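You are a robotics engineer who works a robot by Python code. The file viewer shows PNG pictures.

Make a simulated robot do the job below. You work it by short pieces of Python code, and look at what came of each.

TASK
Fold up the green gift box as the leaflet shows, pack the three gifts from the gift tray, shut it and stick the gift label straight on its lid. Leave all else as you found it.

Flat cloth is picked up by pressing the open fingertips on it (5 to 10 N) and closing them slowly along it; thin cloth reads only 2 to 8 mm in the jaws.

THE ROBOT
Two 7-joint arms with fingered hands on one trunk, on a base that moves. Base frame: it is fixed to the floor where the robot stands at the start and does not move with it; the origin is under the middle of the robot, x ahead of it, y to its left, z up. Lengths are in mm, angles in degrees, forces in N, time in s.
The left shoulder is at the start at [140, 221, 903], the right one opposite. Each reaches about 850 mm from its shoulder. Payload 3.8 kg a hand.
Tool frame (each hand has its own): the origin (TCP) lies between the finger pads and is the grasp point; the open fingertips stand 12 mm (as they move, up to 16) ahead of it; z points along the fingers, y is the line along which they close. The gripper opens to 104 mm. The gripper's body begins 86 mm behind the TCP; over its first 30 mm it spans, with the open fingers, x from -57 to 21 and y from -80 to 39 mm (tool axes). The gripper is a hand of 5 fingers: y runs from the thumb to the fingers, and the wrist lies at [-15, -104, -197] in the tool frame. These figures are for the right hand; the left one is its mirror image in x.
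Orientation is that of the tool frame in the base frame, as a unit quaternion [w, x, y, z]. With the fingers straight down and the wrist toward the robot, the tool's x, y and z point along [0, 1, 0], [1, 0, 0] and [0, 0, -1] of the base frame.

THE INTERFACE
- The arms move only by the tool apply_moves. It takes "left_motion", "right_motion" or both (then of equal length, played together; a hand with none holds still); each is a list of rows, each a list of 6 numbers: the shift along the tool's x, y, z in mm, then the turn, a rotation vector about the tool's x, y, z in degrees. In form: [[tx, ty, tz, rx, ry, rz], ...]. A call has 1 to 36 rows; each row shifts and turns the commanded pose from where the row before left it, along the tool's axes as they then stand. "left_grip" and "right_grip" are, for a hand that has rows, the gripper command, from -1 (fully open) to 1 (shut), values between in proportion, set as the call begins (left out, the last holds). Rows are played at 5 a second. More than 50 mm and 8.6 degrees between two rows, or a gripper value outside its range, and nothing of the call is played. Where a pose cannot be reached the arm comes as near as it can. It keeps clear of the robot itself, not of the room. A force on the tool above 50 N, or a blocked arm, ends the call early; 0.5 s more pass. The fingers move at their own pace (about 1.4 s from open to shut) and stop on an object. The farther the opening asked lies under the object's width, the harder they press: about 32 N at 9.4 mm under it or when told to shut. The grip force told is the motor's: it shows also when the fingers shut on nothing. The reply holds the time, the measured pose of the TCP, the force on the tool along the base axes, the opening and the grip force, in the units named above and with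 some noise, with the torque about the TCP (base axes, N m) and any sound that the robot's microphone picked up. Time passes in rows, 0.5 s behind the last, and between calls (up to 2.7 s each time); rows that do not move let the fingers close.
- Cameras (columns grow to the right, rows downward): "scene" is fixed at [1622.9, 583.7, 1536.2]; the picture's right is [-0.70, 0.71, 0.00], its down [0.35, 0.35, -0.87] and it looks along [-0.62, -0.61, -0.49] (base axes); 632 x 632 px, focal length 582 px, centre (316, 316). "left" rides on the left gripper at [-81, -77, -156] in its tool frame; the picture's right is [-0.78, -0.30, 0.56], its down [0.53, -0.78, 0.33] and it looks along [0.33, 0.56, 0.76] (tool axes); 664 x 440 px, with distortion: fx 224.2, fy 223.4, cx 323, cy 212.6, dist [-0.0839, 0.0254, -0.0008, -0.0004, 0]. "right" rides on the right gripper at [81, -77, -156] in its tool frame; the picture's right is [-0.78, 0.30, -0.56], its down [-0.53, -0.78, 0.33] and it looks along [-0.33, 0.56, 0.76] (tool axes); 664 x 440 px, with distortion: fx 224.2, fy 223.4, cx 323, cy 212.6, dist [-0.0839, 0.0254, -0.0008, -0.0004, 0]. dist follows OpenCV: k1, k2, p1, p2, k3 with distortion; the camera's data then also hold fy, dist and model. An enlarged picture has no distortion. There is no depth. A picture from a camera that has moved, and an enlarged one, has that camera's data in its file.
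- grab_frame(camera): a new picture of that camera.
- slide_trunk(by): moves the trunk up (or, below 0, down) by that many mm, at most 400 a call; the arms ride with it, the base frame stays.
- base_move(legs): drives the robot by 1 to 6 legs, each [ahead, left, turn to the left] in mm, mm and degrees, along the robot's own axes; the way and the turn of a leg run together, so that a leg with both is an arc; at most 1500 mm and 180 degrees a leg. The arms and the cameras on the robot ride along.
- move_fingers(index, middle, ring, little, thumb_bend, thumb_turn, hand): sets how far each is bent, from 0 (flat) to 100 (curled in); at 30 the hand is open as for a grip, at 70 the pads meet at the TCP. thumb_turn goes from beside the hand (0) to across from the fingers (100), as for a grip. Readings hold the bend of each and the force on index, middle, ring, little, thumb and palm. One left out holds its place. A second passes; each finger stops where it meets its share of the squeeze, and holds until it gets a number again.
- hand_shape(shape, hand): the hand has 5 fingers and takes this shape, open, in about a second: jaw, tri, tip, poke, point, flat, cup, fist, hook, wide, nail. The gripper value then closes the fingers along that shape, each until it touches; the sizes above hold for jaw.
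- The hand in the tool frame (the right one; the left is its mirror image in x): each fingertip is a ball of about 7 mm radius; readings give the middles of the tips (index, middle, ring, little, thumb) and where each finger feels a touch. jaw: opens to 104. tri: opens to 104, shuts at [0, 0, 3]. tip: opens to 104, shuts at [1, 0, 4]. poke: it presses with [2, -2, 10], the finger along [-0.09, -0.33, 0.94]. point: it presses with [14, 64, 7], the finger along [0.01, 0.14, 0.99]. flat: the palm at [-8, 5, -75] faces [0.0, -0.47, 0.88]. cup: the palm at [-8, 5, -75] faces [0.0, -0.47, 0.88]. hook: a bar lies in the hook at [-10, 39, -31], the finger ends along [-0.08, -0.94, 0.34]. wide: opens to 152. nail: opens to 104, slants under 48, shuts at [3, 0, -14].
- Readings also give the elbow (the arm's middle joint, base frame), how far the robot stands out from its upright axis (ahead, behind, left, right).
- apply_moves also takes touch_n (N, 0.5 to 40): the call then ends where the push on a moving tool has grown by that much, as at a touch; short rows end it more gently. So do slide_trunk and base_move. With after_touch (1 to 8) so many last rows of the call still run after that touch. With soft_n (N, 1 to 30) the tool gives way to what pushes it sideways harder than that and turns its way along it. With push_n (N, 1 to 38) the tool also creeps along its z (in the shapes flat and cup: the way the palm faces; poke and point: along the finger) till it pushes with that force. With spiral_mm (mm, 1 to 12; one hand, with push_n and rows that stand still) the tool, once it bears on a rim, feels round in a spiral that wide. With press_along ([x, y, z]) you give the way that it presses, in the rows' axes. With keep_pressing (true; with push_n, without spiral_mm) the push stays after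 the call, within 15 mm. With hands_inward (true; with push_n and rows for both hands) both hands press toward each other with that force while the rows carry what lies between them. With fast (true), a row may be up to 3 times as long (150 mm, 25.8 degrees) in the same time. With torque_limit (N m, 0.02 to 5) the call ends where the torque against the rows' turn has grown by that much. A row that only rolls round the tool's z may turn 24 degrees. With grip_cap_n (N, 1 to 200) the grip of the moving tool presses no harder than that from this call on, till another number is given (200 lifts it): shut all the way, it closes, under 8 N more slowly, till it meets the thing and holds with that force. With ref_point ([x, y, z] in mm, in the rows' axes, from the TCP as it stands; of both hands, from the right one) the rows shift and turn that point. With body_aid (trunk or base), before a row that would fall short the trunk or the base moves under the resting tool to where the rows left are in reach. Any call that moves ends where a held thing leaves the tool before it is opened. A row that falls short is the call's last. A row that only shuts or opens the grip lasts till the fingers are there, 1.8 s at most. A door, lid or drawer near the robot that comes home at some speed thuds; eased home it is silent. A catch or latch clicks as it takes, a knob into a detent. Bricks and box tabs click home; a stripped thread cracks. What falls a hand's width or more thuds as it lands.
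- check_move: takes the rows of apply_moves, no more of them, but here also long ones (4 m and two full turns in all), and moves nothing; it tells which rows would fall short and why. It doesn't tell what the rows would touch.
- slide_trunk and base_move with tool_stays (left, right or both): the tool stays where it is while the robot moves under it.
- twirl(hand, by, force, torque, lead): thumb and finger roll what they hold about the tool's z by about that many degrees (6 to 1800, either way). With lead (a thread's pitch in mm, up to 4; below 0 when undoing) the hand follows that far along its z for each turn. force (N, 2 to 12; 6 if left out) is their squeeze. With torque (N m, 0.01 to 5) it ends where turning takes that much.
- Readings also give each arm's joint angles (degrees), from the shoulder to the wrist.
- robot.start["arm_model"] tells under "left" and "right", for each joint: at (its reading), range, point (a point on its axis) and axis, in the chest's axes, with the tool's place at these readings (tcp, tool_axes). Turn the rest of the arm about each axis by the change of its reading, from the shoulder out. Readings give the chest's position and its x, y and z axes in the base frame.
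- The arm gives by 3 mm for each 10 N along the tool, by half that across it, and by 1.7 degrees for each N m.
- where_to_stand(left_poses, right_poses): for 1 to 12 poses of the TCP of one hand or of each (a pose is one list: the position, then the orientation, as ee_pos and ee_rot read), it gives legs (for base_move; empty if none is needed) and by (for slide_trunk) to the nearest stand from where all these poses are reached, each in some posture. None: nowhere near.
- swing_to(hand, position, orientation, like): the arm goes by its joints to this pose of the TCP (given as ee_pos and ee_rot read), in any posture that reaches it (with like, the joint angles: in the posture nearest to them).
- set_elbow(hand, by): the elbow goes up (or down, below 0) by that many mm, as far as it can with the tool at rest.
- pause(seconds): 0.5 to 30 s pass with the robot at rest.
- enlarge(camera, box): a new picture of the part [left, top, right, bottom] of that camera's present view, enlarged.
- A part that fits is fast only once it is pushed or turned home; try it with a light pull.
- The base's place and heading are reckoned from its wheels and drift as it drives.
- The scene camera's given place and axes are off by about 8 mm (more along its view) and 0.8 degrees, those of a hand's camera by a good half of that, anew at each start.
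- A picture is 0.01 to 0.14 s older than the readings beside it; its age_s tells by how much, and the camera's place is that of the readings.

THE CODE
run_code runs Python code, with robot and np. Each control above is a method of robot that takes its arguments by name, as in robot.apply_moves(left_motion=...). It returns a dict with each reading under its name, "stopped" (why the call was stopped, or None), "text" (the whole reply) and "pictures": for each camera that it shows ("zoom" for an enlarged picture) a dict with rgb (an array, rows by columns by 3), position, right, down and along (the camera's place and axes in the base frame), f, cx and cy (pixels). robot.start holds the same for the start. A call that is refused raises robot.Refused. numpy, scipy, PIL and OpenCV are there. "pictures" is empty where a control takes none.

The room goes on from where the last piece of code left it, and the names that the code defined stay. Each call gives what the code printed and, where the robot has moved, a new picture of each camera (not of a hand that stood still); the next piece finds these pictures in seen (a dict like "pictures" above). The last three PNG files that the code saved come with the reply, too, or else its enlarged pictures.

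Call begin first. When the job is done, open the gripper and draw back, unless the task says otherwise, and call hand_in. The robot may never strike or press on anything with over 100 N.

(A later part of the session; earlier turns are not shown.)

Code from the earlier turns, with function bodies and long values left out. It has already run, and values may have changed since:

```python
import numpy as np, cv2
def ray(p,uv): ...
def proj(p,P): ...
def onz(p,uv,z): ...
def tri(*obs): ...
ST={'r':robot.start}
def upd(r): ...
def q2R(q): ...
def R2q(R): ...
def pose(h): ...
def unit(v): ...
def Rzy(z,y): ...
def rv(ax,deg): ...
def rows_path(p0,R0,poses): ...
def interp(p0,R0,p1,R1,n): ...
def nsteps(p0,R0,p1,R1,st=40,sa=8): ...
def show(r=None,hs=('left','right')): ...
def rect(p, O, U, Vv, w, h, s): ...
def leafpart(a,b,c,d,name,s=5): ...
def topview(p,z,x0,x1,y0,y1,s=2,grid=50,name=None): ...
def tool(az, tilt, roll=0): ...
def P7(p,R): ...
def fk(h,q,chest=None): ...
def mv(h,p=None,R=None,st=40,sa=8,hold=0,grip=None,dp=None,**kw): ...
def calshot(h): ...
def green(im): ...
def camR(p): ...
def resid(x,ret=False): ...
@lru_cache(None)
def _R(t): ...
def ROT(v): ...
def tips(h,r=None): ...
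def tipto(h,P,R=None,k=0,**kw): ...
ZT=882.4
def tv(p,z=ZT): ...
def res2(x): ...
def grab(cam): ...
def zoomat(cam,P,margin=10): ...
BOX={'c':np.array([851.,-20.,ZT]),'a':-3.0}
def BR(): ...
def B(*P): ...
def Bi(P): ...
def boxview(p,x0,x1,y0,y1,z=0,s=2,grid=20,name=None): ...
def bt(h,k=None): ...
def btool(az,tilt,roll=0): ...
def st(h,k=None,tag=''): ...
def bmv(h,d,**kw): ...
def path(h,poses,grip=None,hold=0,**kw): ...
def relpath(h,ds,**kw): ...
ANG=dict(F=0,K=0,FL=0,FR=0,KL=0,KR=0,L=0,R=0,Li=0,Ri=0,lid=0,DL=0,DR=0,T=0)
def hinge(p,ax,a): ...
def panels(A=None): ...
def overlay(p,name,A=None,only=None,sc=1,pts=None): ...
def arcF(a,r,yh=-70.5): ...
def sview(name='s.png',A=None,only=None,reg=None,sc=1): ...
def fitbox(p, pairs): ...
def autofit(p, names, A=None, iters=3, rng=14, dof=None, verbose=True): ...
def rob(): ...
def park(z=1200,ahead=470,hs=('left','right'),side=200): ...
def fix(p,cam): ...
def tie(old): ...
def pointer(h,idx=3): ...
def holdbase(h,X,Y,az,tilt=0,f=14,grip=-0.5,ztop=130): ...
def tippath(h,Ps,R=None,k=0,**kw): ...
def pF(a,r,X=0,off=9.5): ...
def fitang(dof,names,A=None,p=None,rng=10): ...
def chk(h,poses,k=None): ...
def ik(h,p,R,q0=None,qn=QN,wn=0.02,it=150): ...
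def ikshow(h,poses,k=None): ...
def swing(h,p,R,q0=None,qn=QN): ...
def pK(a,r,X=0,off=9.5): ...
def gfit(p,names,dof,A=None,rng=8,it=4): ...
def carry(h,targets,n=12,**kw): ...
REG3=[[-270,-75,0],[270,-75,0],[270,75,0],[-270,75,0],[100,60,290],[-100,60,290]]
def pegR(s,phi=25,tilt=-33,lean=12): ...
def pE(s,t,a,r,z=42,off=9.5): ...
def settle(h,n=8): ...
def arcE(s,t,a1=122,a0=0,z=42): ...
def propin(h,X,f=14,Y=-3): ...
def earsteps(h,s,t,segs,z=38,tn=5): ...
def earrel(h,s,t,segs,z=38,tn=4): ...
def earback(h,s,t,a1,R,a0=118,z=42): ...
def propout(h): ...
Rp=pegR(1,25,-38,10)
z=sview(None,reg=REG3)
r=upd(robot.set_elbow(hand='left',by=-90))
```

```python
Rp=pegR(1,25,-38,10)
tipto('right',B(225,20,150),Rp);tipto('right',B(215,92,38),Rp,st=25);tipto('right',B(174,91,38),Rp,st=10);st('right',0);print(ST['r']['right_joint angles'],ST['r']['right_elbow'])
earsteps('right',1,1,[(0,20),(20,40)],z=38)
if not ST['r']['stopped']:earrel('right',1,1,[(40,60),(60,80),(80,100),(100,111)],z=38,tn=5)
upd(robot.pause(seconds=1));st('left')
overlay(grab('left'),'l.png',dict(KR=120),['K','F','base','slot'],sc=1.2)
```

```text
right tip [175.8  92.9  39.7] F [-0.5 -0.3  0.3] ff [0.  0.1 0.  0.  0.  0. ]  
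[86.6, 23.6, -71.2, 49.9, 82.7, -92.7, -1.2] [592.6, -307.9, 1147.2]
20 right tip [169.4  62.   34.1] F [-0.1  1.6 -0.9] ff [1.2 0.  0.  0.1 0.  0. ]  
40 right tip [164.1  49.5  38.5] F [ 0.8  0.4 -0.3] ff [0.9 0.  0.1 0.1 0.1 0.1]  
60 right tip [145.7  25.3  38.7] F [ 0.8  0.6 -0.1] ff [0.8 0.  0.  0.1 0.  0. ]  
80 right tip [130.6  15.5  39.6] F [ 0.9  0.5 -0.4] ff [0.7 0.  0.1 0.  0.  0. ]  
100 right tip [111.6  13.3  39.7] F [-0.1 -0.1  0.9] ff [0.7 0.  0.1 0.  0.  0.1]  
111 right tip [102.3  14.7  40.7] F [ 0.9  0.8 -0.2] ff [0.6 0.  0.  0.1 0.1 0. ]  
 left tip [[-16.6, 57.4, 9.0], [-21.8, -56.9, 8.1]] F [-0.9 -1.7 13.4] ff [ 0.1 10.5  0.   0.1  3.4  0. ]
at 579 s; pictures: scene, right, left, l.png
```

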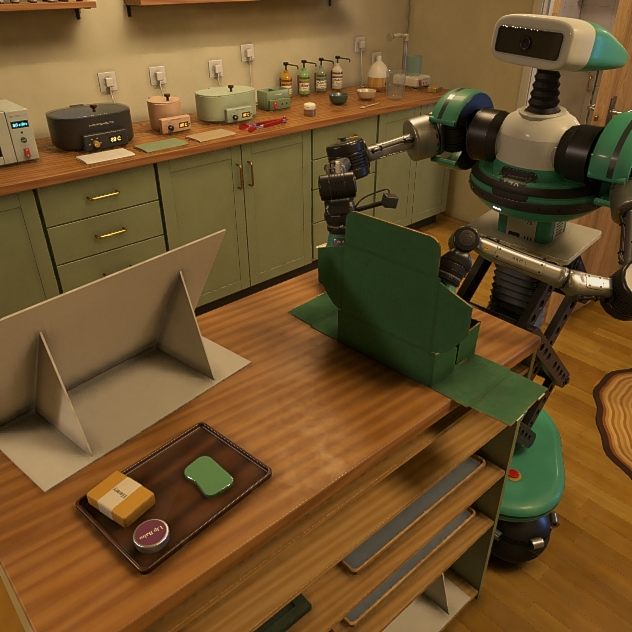

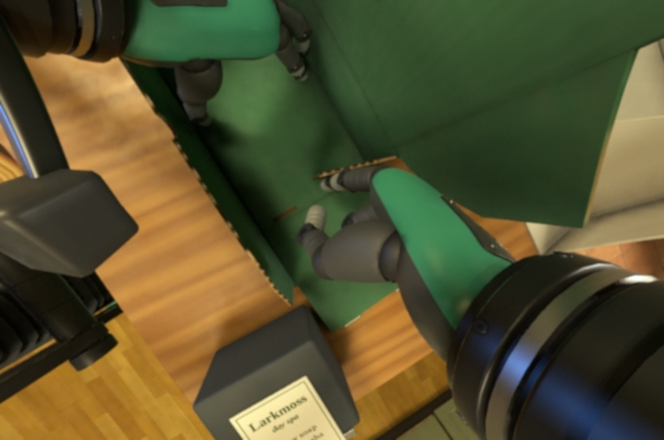

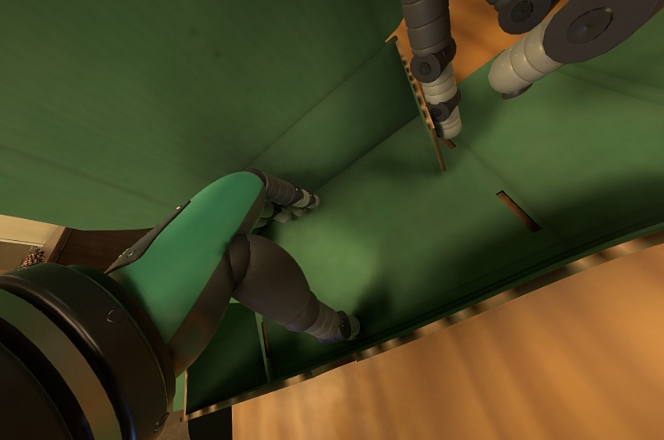

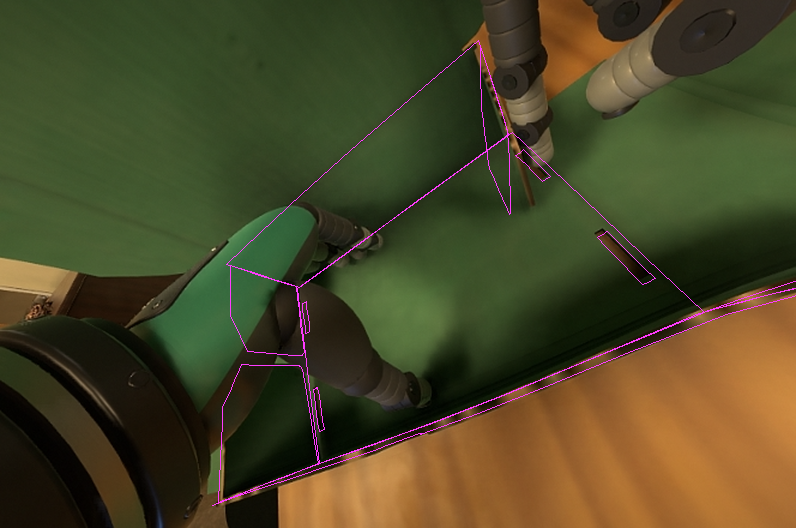

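```python
earrel('right',1,1,[(111,121)],z=38,tn=5);upd(robot.pause(seconds=1))
bmv('right',[35,-5,0],st=8);bmv('right',[25,0,65],st=20)
overlay(grab('left'),'l0.png',dict(KR=90),['K','base','slot'],sc=1)
Rp2=pegR(1,0,-38,-8)
tipto('right',B(163,-102,110),Rp2,st=25);r=tipto('right',B(163,-102,38),Rp2,st=10,touch_n=2.5);st('right',0);print(ST['r']['right_joint angles'],ST['r']['right_elbow'])
```

```text
121 right tip [93.6 17.7 39.4] F [ 1.4 -0.  -0.5] ff [0.8 0.1 0.1 0.  0.  0.1]  
 right tip [ 160.5 -100.4   36.8] F [-0.3  0.7  0. ] ff [0.  0.  0.  0.1 0.  0. ]  
[93.9, 44.1, -87.8, 111.2, 86.6, -98.9, 65.7] [539.2, -395.3, 1174.6]
at 592 s; pictures: scene, right, l0.png
```

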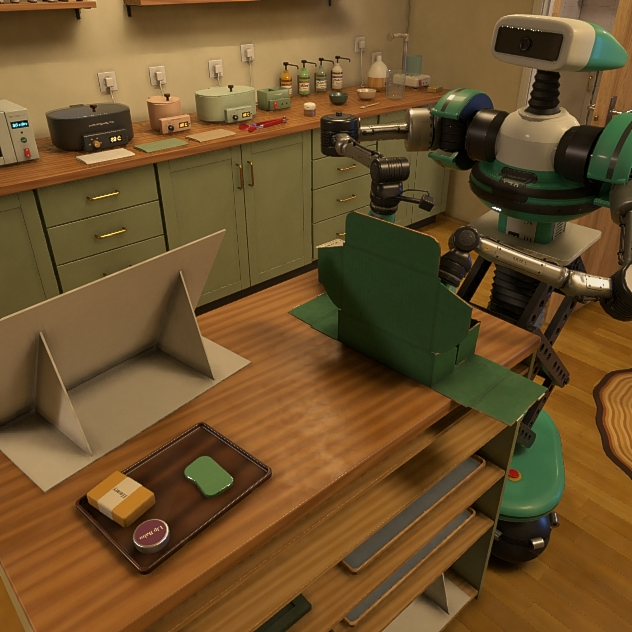

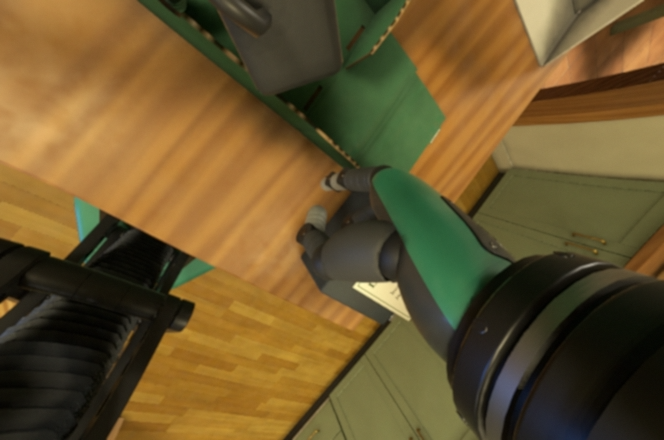

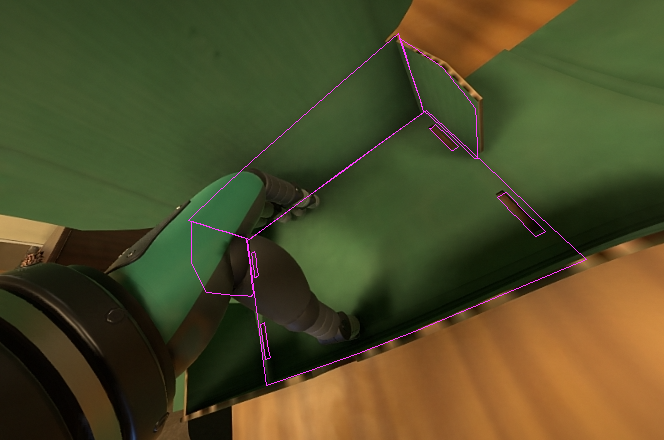

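```python
ANG['KR']=87
t0=np.array(ST['r']['right_fingertips'][0])
def frpose(a):
    R=pegR(1,np.interp(a,[10,70],[0,35]),-35,np.interp(a,[10,60],[-8,10]));return (B(pE(1,-1,a,49,36))-R@t0,R)
for a0,a1 in [(-12,20),(20,45),(45,75),(75,100),(100,114)]:
    r=path('right',[frpose(a) for a in np.linspace(a0,a1,7)[1:]],touch_n=4);st('right',0,str(a1))
    if r['stopped']:break
upd(robot.pause(seconds=1));st('left')
overlay(grab('left'),'l.png',dict(FR=120),['K','F','base','slot'],sc=1.2)
```

```text
20 right tip [164.  -68.1  37.3] F [-0.1 -0.6 -0.2] ff [0.9 0.1 0.  0.  0.  0. ]  
45 right tip [153.  -45.9  34. ] F [ 0.3 -1.2 -0.1] ff [1.2 0.  0.  0.  0.1 0. ]  
75 right tip [134.8 -28.6  35.8] F [ 1.1 -0.4 -0.1] ff [1.1 0.1 0.  0.  0.1 0.1]  
100 right tip [115.  -24.3  35.2] F [0.3 0.2 0.7] ff [0.9 0.  0.  0.  0.  0. ]  
114 right tip [102.  -25.   36.9] F [1.3 0.5 0.1] ff [1.  0.1 0.  0.  0.  0. ]  
 left tip [[-16.7, 57.7, 8.7], [-20.9, -56.2, 7.4]] F [-1.  -0.1 13.2] ff [0.  9.7 0.  0.  3.9 0. ]
at 606 s; pictures: scene, right, l.png
```

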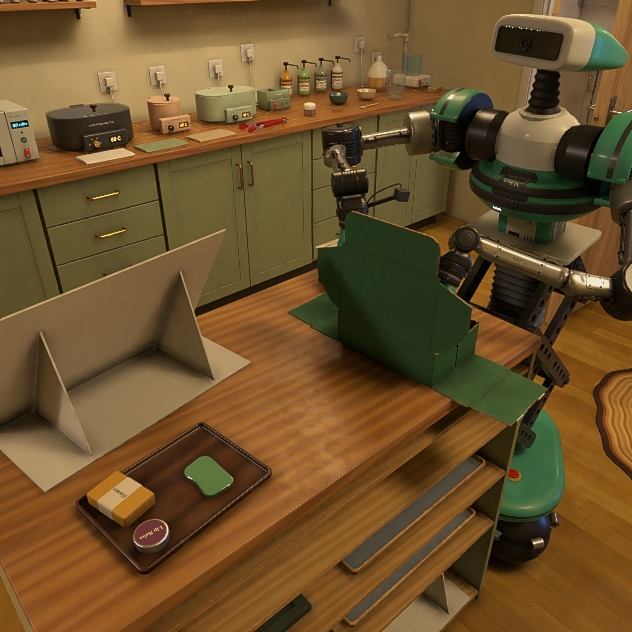

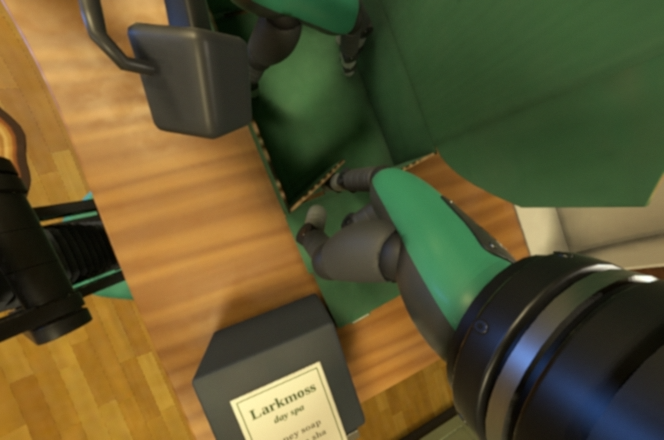

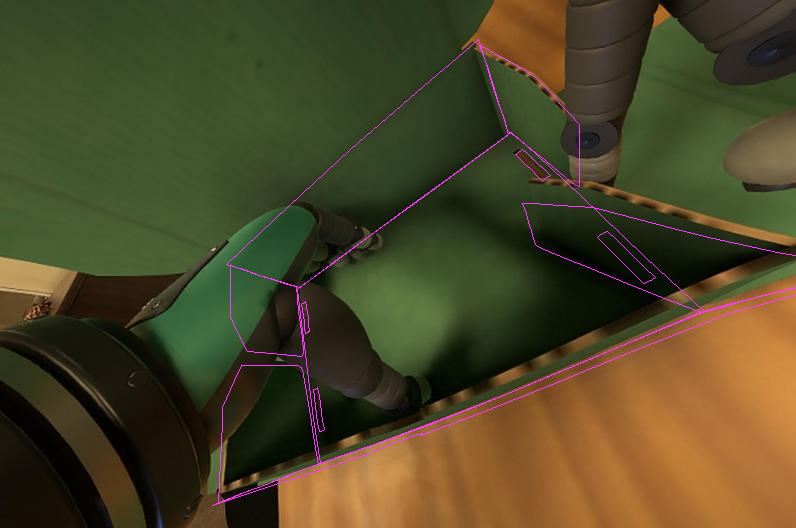

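```python
r=path('right',[frpose(a) for a in np.linspace(116,123,3)],touch_n=4);upd(robot.pause(seconds=1));st('right',0)
bmv('right',[35,3,0],st=8);bmv('right',[30,20,80],st=20);upd(robot.pause(seconds=1))
overlay(grab('left'),'l.png',dict(FR=90,F=89),['K','F','base','slot'],sc=1.2)
```

```text
right tip [ 93.6 -26.6  36.6] F [-0.4  0.2  0.5] ff [0.7 0.  0.  0.  0.  0.1]
at 615 s; pictures: scene, right, l.png
```

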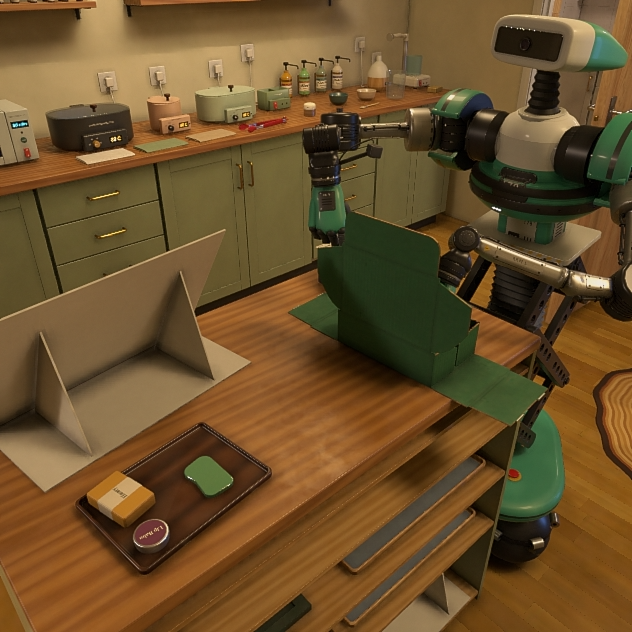

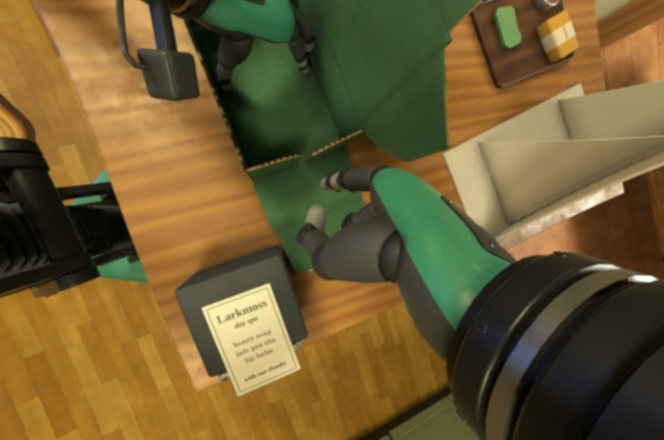

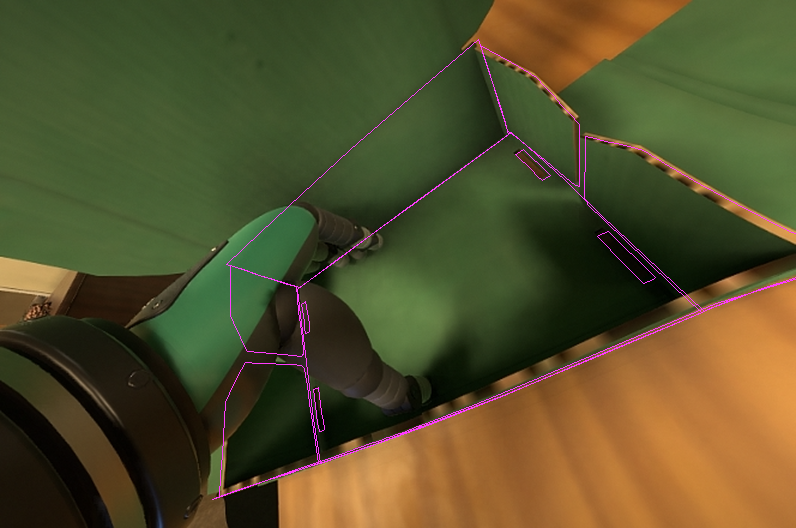

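```python
ANG.update(FR=89,F=91)
def scanfit(p,names,key,vals,A=None):
    f=p['rgb'].astype(np.float32);g=cv2.GaussianBlur(np.clip((f[...,1]-f[...,0])/(f.sum(2)+20),-.1,.06),(0,0),1.0)
    gm=cv2.GaussianBlur(np.hypot(cv2.Sobel(g,cv2.CV_32F,1,0),cv2.Sobel(g,cv2.CV_32F,0,1)),(0,0),1.2)
    from scipy.ndimage import map_coordinates as mc
    sc=[]
    for v in vals:
        PP=panels(dict(A or {},**{key:v}));s=0
        for n in names:
            W=B(PP[n]);W=np.vstack([np.linspace(W[i],W[(i+1)%len(W)],max(2,int(np.linalg.norm(W[i]-W[(i+1)%len(W)])/3))) for i in range(len(W))])
            m=proj(p,W);s+=mc(gm,[m[:,1],m[:,0]],order=1).sum()
        sc.append(s)
    v=vals[int(np.argmax(sc))];ANG[key]=float(v);return v
def boxcheck(name='s.png',flat=('R','Ri','Li','L'),only=None):
    z=sview(None,reg=REG3)
    if flat:autofit(z,list(flat),iters=3,rng=6)
    print('lid',scanfit(z,['T','DR','DL'],'lid',np.arange(-25,25,0.5)),'K',ANG['K'])
    if name:overlay(z,name,None,only)
    return z
z=boxcheck()
mv('right',B(290,0,150),btool(170,0))
upd(robot.hand_shape(shape='nail',hand='right'));mv('right',grip=0.4,hold=8);upd(robot.move_fingers(hand='right',index=95));settle('right')
chk('right',[((285,0,60),btool(180,-2)),((280,0,6),btool(180,-2)),((130,0,50),btool(180,0))],k=4)
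```

```text
fit [833.8  31.8 -92.1] n 97 med 0.05
lid -2.5 K 91
right [[4.9, -12.4, -49.2], [-9.1, -3.6, -46.8], [-25.2, -6.1, -54.6], [-36.3, -7.8, -61.3], [0.8, -24.2, -15.0]] [95.0, 93.0, 95.0, 96.0, 50.0, 100.0]
every row is in reach
at 628 s; pictures: scene, right, s.png
```

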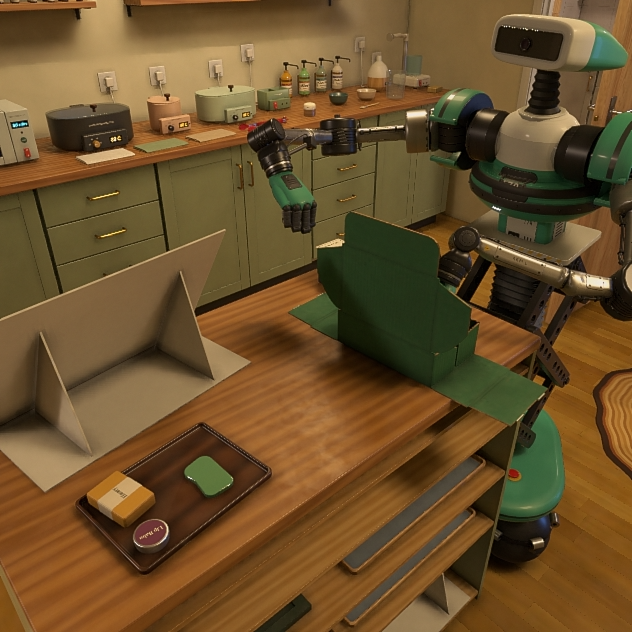

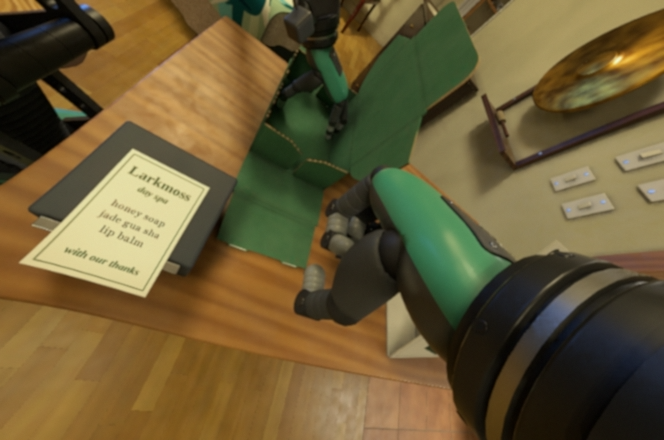

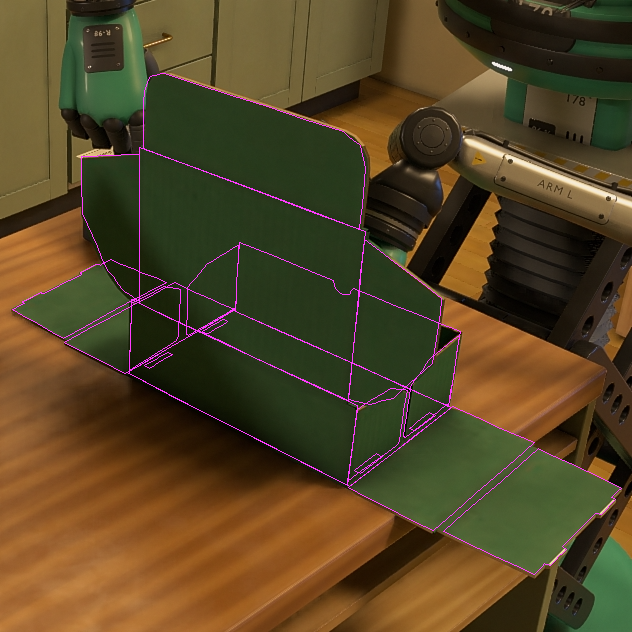

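```python
ANG.update(K=89,lid=-0.5)
BOX['c']=np.array([835.,32.,ZT]);BOX['a']=-92.2
tipto('right',B(288,0,60),btool(180,-1),k=4,st=25);tipto('right',B(286,0,20),k=4,st=15)
r=bmv('right',[0,0,-25],st=3,touch_n=2);st('right',4);print(ST['r']['right_elbow'])
r=bmv('right',[-9,0,0],st=3,push_n=3);st('right',4)
for i in range(6):
    r=bmv('right',[-3,0,0],st=2,push_n=3);st('right',4)
    if ST['r']['right_finger forces'][4]>6.5:break
robot.enlarge(camera='right',box=[230,180,380,330])
```

```text
right tip [287.8   0.5   6. ] F [0.9 0.3 0. ] ff [0.  0.1 0.  0.  0.  0.1] stopped in row 8 (right hand): the force on the tool changed by as much as was asked; the  
[518.5, -401.7, 1103.9]
 right tip [277.7   1.6   4.7] F [ 2.3 -0.1  2.9] ff [0.1 0.  0.  0.1 3.7 0. ]  
 right tip [275.1   0.7   4.9] F [ 0.9 -0.4  3.4] ff [0.1 0.  0.1 0.1 3.6 0.1]  
 right tip [272.2  -0.    3.4] F [ 0.9 -0.3  3.6] ff [0.  0.  0.  0.  3.7 0. ]  
 right tip [271.7  -0.2   5.9] F [4.8 1.2 3.8] ff [0.  0.  0.  0.  6.9 0. ]
at 640 s; pictures: scene, right, 567_zoom.png
```

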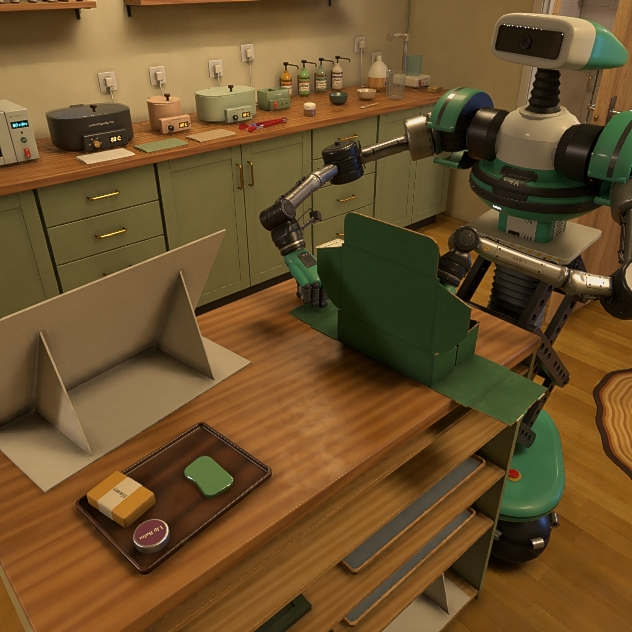

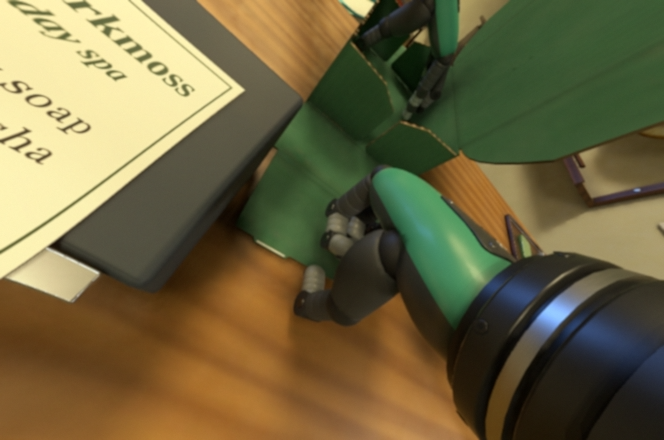

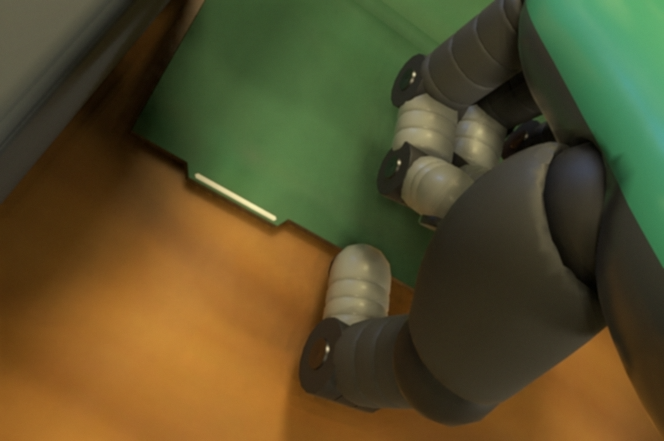

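```python
bmv('right',[-2,0,0],st=2,push_n=3);st('right',4)
def arcS(a,r): return np.array([r*np.cos(np.radians(a)),0,r*np.sin(np.radians(a))])
for a0,a1 in [(4,14),(14,28),(28,45),(45,62)]:
    r=relpath('right',[arcS(a,80)-arcS(a0,80) for a in np.linspace(a0,a1,7)[1:]]);st('right',4)
    if r['right_finger forces'][4]<0.5:break
REGR=[[100,-75,0],[300,-75,0],[300,75,0],[100,75,0],[100,60,160],[260,-70,160]]
z=sview('s.png',dict(Ri=58),['R','base'],reg=REGR)
```

```text
right tip [271.2  -0.2   6.3] F [7.  1.  4.4] ff [0.  0.  0.  0.  9.3 0.1]  
 right tip [270.9  -0.8  14.4] F [ 6.3  1.5 -0.1] ff [0.1 0.  0.  0.  6.8 0.1]  
 right tip [265.1  -0.3  33.8] F [9.6 0.9 1.8] ff [ 0.  0.  0.  0. 10.  0.]  
 right tip [243.5  -0.4  55.6] F [-0.5  0.5  0.8] ff [0.  0.  0.  0.1 0.1 0.1]
at 650 s; pictures: scene, right, s.png
```

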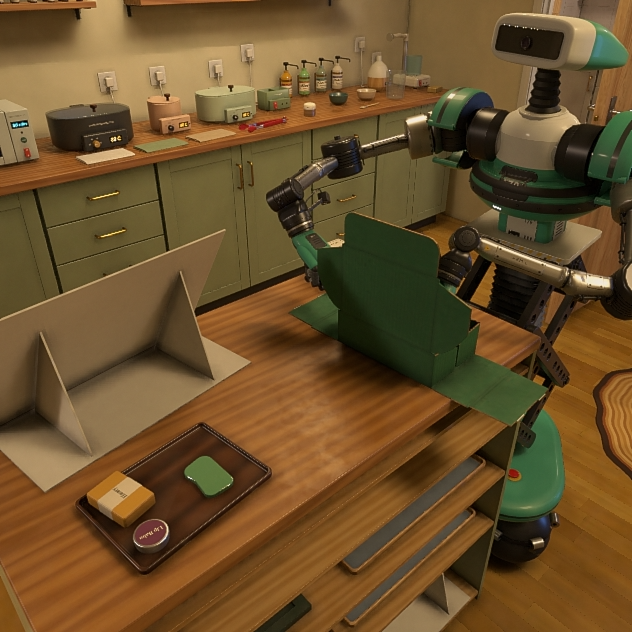

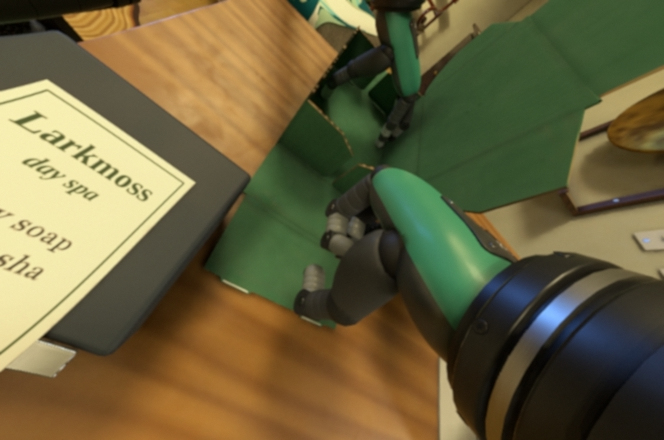

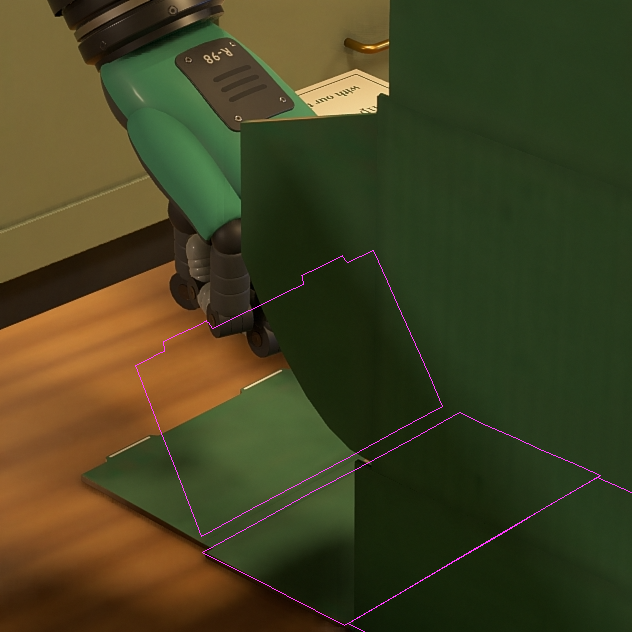

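```python
tipto('right',B(288,0,50),btool(180,-1),k=4,st=25);tipto('right',B(284,0,18),k=4,st=15)
r=bmv('right',[0,0,-25],st=3,touch_n=2);st('right',4)
r=bmv('right',[-8,0,0],st=3,push_n=3)
for i in range(7):
    r=bmv('right',[-2.5,0,0],st=2,push_n=3);st('right',4)
    if ST['r']['right_finger forces'][4]>7.5:break
a=2.5;rad=157
for i in range(12):
    f=ST['r']['right_finger forces'][4];dr=float(np.clip((f-6.5)*0.5,-2,1.5)) if i>0 else 0
    da=2.5 if i<2 else 4
    r=relpath('right',[arcS(a+da*k/3,rad+dr*k/3)-arcS(a,rad) for k in (1,2,3)]);a+=da;rad+=dr;st('right',4,'%.0f'%a)
    if r['right_finger forces'][4]<0.25:break
z=sview('s.png',dict(R=a-8,Ri=15),['R','base'],reg=REGR)
```

```text
right tip [285.   -0.7   5. ] F [0.8 0.3 0.4] ff [0.1 0.  0.  0.1 0.2 0. ] stopped in row 6 (right hand): the force on the tool changed by as much as was asked; the  
 right tip [273.9  -0.1   4.8] F [ 0.9 -0.6  3.5] ff [0.  0.1 0.  0.  3.2 0. ]  
 right tip [271.5  -0.4   4.7] F [ 2.4 -0.2  2.9] ff [0.  0.  0.  0.  3.4 0. ]  
 right tip [269.3  -0.1   5.3] F [3.  0.5 1.8] ff [0.  0.  0.  0.  3.8 0. ]  
 right tip [270.1   0.6   5.6] F [ 4.2 -0.4  4. ] ff [0.1 0.  0.  0.  6.8 0. ]  
 right tip [270.4  -0.2   3.6] F [ 7.7 -0.4  3.9] ff [0.  0.  0.  0.1 9.  0.1]  
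5 right tip [269.   -0.6   9. ] F [6.3 0.9 1.7] ff [0.  0.  0.  0.1 6.8 0. ]  
8 right tip [268.    0.7  15.1] F [ 5.8 -0.6  0.6] ff [0.  0.  0.  0.  6.2 0. ]  
12 right tip [267.8   0.2  25.6] F [6.3 0.5 0.7] ff [0.  0.1 0.1 0.1 6.3 0. ]  
16 right tip [263.8   0.   40.2] F [4.8 0.6 2.2] ff [0.  0.  0.  0.  5.3 0.1]  
20 right tip [258.8   0.7  49.4] F [4.9 0.9 1.6] ff [0.1 0.  0.1 0.  5.  0.1]  
24 right tip [253.2  -0.1  60.5] F [3.2 0.  0.6] ff [0.1 0.1 0.  0.  3.8 0. ]  
28 right tip [244.6  -0.1  69.4] F [ 1.  -0.9 -0.5] ff [0.  0.1 0.  0.  0.  0. ]
at 673 s; pictures: scene, right, s.png
```

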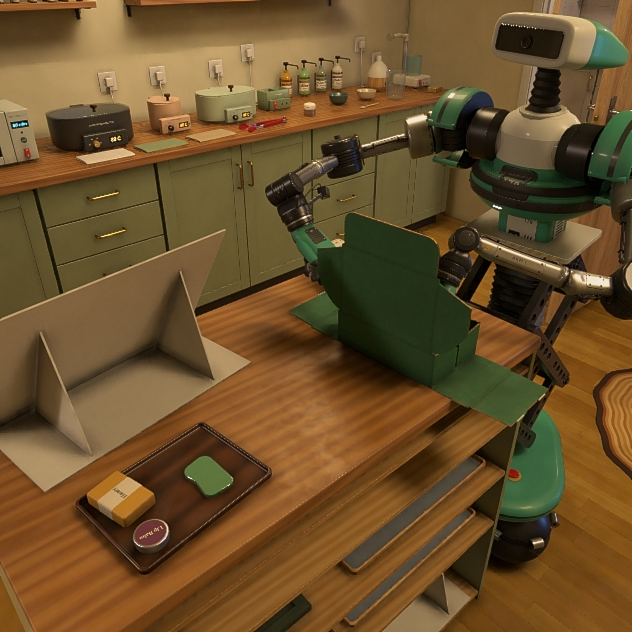

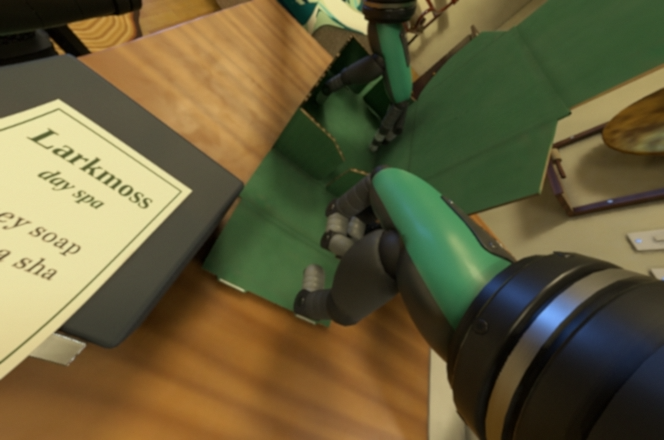

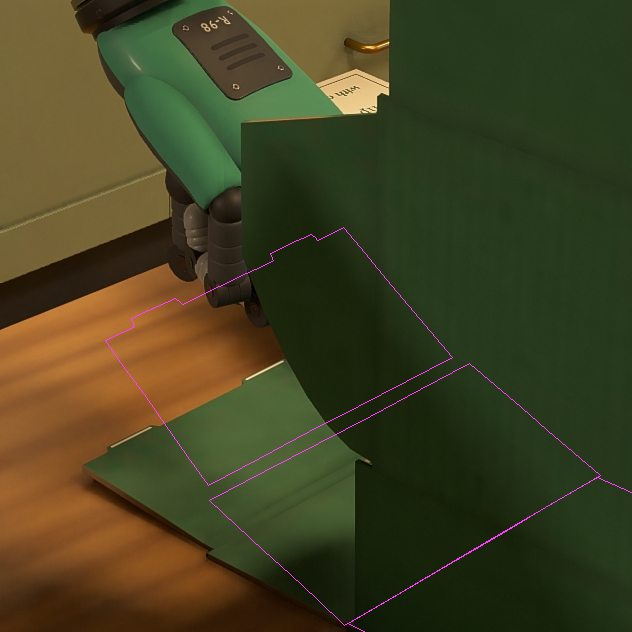

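```python
tipto('right',B(290,0,50),btool(180,-1),k=4,st=25);tipto('right',B(286,0,16),k=4,st=15)
r=bmv('right',[0,0,-25],st=3,touch_n=2);st('right',4)
r=bmv('right',[-8,0,0],st=3,push_n=2)
for i in range(9):
    r=bmv('right',[-2.5,0,0],st=2,push_n=2);st('right',4)
    if ST['r']['right_finger forces'][4]>5.5:break
z=sview('s.png',dict(R=0,Ri=8),['R','base'],reg=REGR)
robot.enlarge(camera='right',box=[230,180,380,330])
```

```text
right tip [288.5   0.1   5.8] F [ 0.1 -0.6 -0.5] ff [0.  0.  0.  0.  0.2 0. ] stopped in row 6 (right hand): the force on the tool changed by as much as was asked; the  
 right tip [276.5  -1.1   5.4] F [1.2 0.3 2.2] ff [0.  0.  0.1 0.  2.  0. ]  
 right tip [273.9   0.    5.5] F [ 0.7 -0.4  1.9] ff [0.  0.  0.  0.  1.9 0. ]  
 right tip [271.2   0.5   5.5] F [0.8 0.1 1.7] ff [0.  0.1 0.1 0.  2.  0. ]  
 right tip [269.3   0.    5.6] F [3.6 0.2 2.4] ff [0.  0.  0.  0.  4.7 0. ]  
 right tip [269.1  -0.7   5.7] F [ 5.1 -1.   3.6] ff [0.  0.  0.  0.  6.6 0. ]
at 687 s; pictures: scene, right, s.png
```

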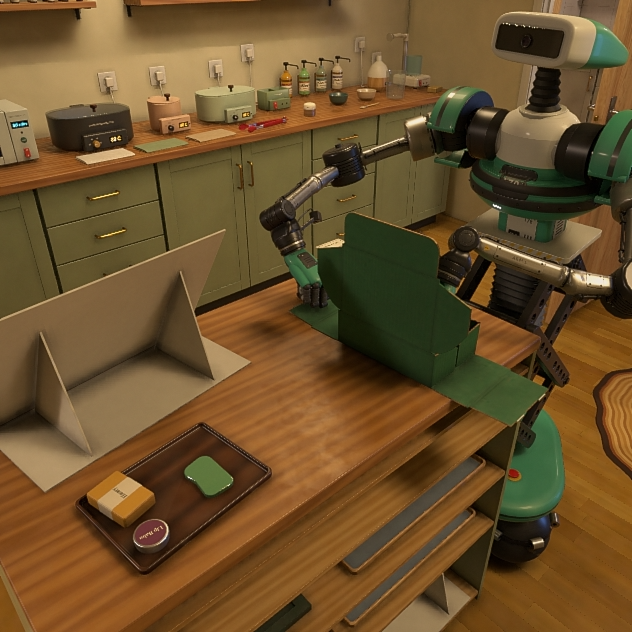

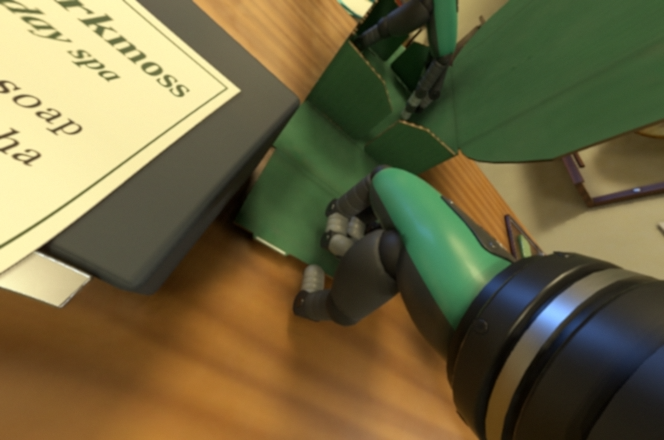

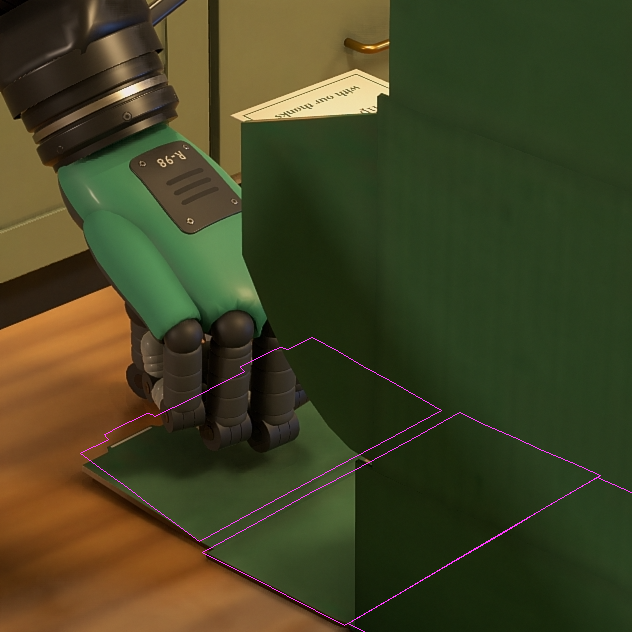

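```python
def reltip(h,k,steps,**kw):
    # steps: list of (tip shift in box axes, extra rotation (world matrix)) relative to the present pose
    p0,R0=pose(h);t=np.array(ST['r'][h+'_fingertips'][k]);T0=p0+R0@t
    return path(h,[(T0+BR()@np.array(d,float)-(D@R0)@t,D@R0) for d,D in steps],**kw)
bmv('right',[-1.5,0,0],st=2)
a=2.7;rad=155
for i in range(14):
    f=ST['r']['right_finger forces'][4];dr=float(np.clip((f-6.0)*0.6,-2.5,1.5)) if i>0 else 0
    da=2.5 if i<2 else 3.5
    dt=0 if a<7 else 1.15*da
    r=reltip('right',4,[(arcS(a+da*k/3,rad+dr*k/3)-arcS(a,rad),rv(BR()[:,1],-dt*k/3)) for k in (1,2,3)]);a+=da;rad+=dr;st('right',4,'%.0f'%a)
    if r['right_finger forces'][4]<0.25 or a>42:break
print(pose('right')[1][:,2]@BR())
z=sview('s.png',dict(R=a-15,Ri=30),['R','base'],reg=REGR)
```

```text
5 right tip [270.4  -0.3  10.3] F [ 5.8 -0.1  0.4] ff [0.  0.1 0.1 0.  6.2 0.1]  
8 right tip [268.1   0.9  17. ] F [6.6 0.6 0.6] ff [0.  0.  0.  0.  6.3 0. ]  
11 right tip [265.9   0.6  25.3] F [4.9 0.5 0.7] ff [0.  0.  0.  0.1 4.1 0. ]  
15 right tip [262.2  -0.7  34.6] F [5.  1.1 1.1] ff [0.1 0.  0.1 0.  4.6 0. ]  
18 right tip [258.9   1.6  43.1] F [ 4.7 -0.2  1.2] ff [0.  0.1 0.  0.  4.  0. ]  
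22 right tip [254.5   0.   50.9] F [ 3.8 -0.1  0.1] ff [0.  0.  0.  0.  3.4 0.2]  
25 right tip [248.9   2.4  59.6] F [ 3.6 -1.5  1.5] ff [0.  0.  0.1 0.  5.8 0. ]  
29 right tip [245.2   0.1  66.5] F [ 3.1 -0.1  0.3] ff [0.1 0.  0.  0.  5.2 0. ]  
32 right tip [239.2   1.6  75. ] F [ 2.  -0.4  0.1] ff [0.1 0.  0.  0.  3.8 0.1]  
36 right tip [232.9   0.5  83.1] F [ 1.2 -0.3  0.9] ff [0.  0.1 0.1 0.1 3.1 0. ]  
39 right tip [225.3   1.3  89.7] F [ 2.3 -1.2  0.1] ff [0.  0.  0.1 0.1 2.8 0. ]  
43 right tip [218.1   1.1  95. ] F [1.2 0.2 0.7] ff [0.  0.  0.  0.1 2.5 0. ]  
[ 0.7 -0.  -0.8]
at 705 s; pictures: scene, right, s.png
```

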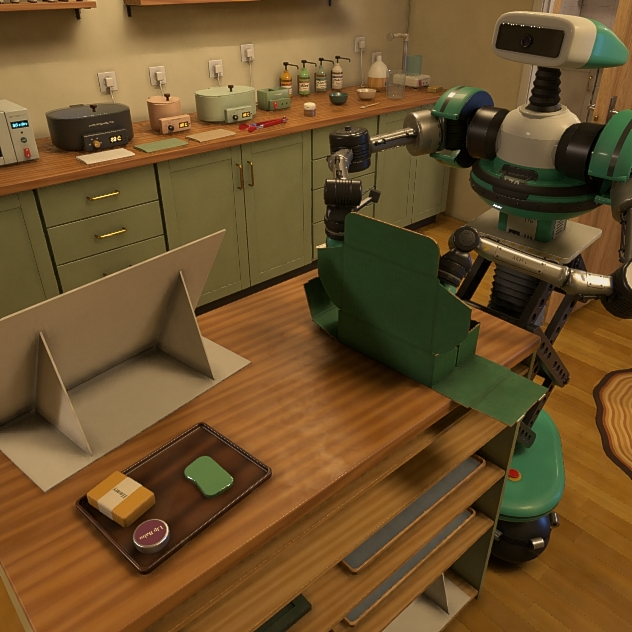

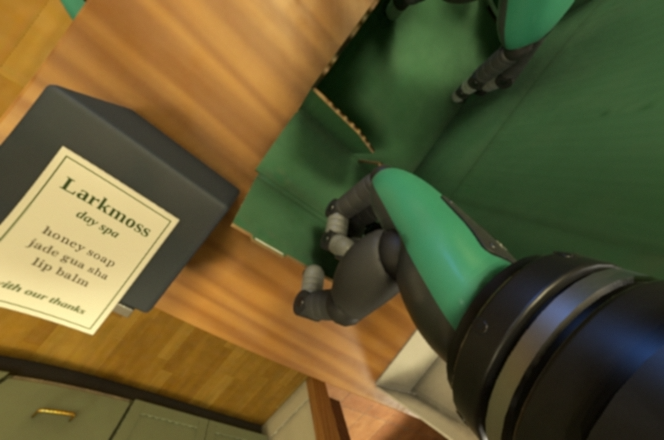

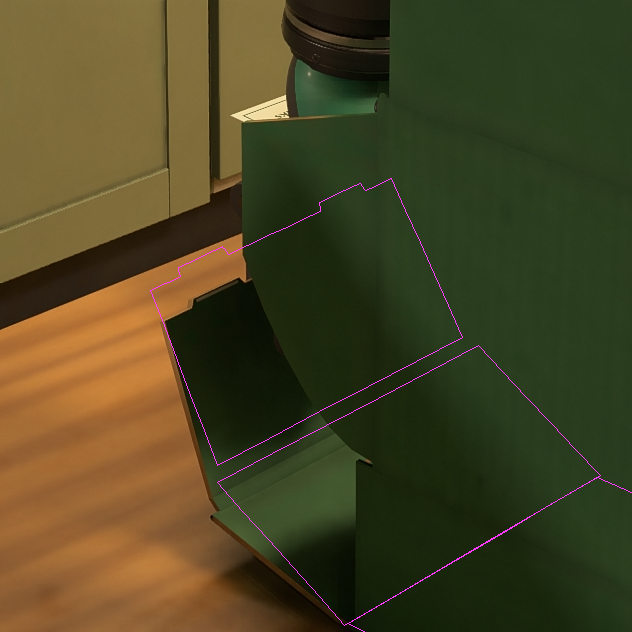

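```python
reltip('right',4,[([d*45,0,-d*12],rv(BR()[:,1],20*d)) for d in np.linspace(0.1,1,10)]);st('right',4)
tipto('right',B(295,0,70),btool(180,0),k=4,st=15);upd(robot.pause(seconds=1))
z=sview(None,reg=REGR)
def scan2(p,names,k1,v1,k2,v2):
    f=p['rgb'].astype(np.float32);g=cv2.GaussianBlur(np.clip((f[...,1]-f[...,0])/(f.sum(2)+20),-.1,.06),(0,0),1.0)
    gm=cv2.GaussianBlur(np.hypot(cv2.Sobel(g,cv2.CV_32F,1,0),cv2.Sobel(g,cv2.CV_32F,0,1)),(0,0),2.5)
    from scipy.ndimage import map_coordinates as mc
    best=(-1,0,0)
    for a in v1:
        for b in v2:
            PP=panels({k1:a,k2:b});s=0
            for n in names:
                W=B(PP[n]);W=np.vstack([np.linspace(W[i],W[(i+1)%len(W)],max(2,int(np.linalg.norm(W[i]-W[(i+1)%len(W)])/4))) for i in range(len(W))])
                m=proj(p,W);s+=mc(gm,[m[:,1],m[:,0]],order=1).sum()
            best=max(best,(s,a,b))
    ANG[k1]=float(best[1]);ANG[k2]=float(best[2]);return best[1:]
print(scan2(z,['R','Ri'],'R',np.arange(0,16,1),'Ri',np.arange(0,50,2)));overlay(z,'s.png',None,['R','base'])
```

```text
right tip [261.3  -0.   82.7] F [ 0.  -0.6  0.3] ff [0.1 0.1 0.  0.  0.1 0. ]  
(np.int64(2), np.int64(16))
at 712 s; pictures: scene, right, s.png
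```

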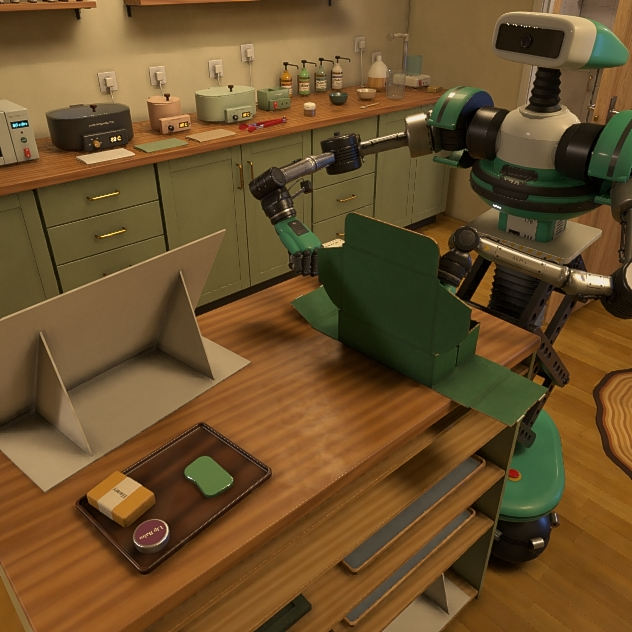

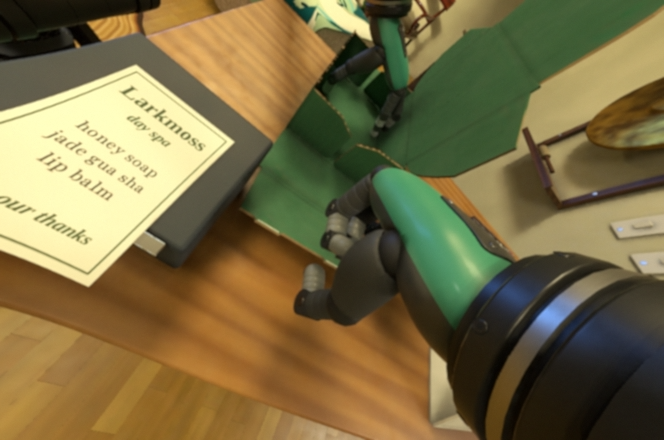

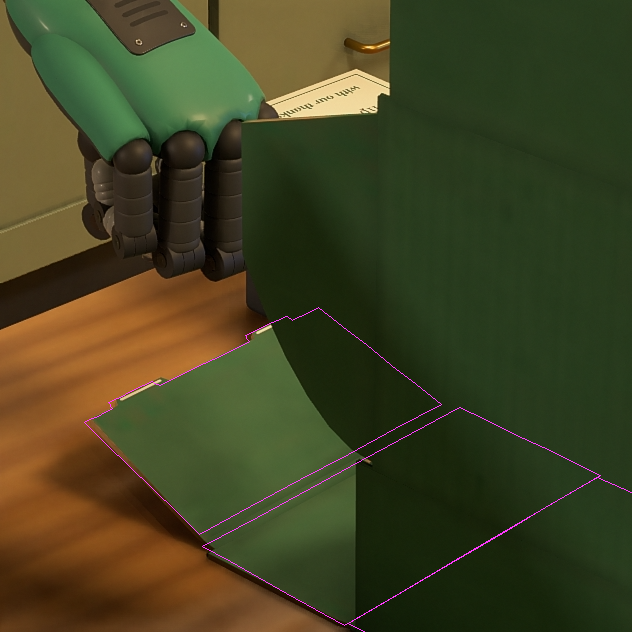

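```python
bmv('right',[80,0,20],st=25)
upd(robot.hand_shape(shape='flat',hand='right'));settle('right')
Rf=btool(180,3)
def pS(s,a,r,Y=0):
    a=np.radians(a);return np.array([s*(114.5+r*np.cos(a)),Y,-1.5+r*np.sin(a)])
chk('right',[((285,0,30),Rf),((250,0,7),Rf),(pS(1,35,100),btool(180,18)),(pS(1,80,55),btool(180,12))],k=1)
tipto('right',B(290,0,35),Rf,k=1,st=20);tipto('right',B(280,0,8),k=1,st=8,touch_n=3);st('right',1)
tipto('right',B(250,0,7.5),k=1,st=5,touch_n=4);st('right',1);print(ST['r']['right_elbow'])
A_=np.linspace(6,36,11)
tippath('right',[pS(1,a,np.interp(a,[4,15,36],[134,118,92])) for a in A_],[btool(180,np.interp(a,[4,36],[3,18])) for a in A_],k=1,touch_n=6);st('right',1)
z=sview('s.png',dict(R=36,Ri=30),['R','base'],reg=REGR)
```

```text
right [[11.4, 95.6, -24.6], [-10.8, 106.3, -19.4], [-32.8, 97.4, -23.8], [-55.7, 75.9, -37.2], [42.2, 57.4, -46.7]] [0.0, 0.0, 0.0, 0.0, 32.0, 0.0]
every row is in reach
 right tip [279.8   1.7   9.1] F [-0.4  0.1 -0.3] ff [0. 0. 0. 0. 0. 0.]  
 right tip [249.9   0.8   6.7] F [ 0.3 -0.4  0.1] ff [0.  0.1 0.1 0.  0.1 0.1]  
[497.6, -416.0, 1094.9]
 right tip [190.4  -0.5  55.9] F [ 2.6 -0.3  0.8] ff [0.  2.  0.1 0.  0.1 0. ]
at 730 s; pictures: scene, right, s.png
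```

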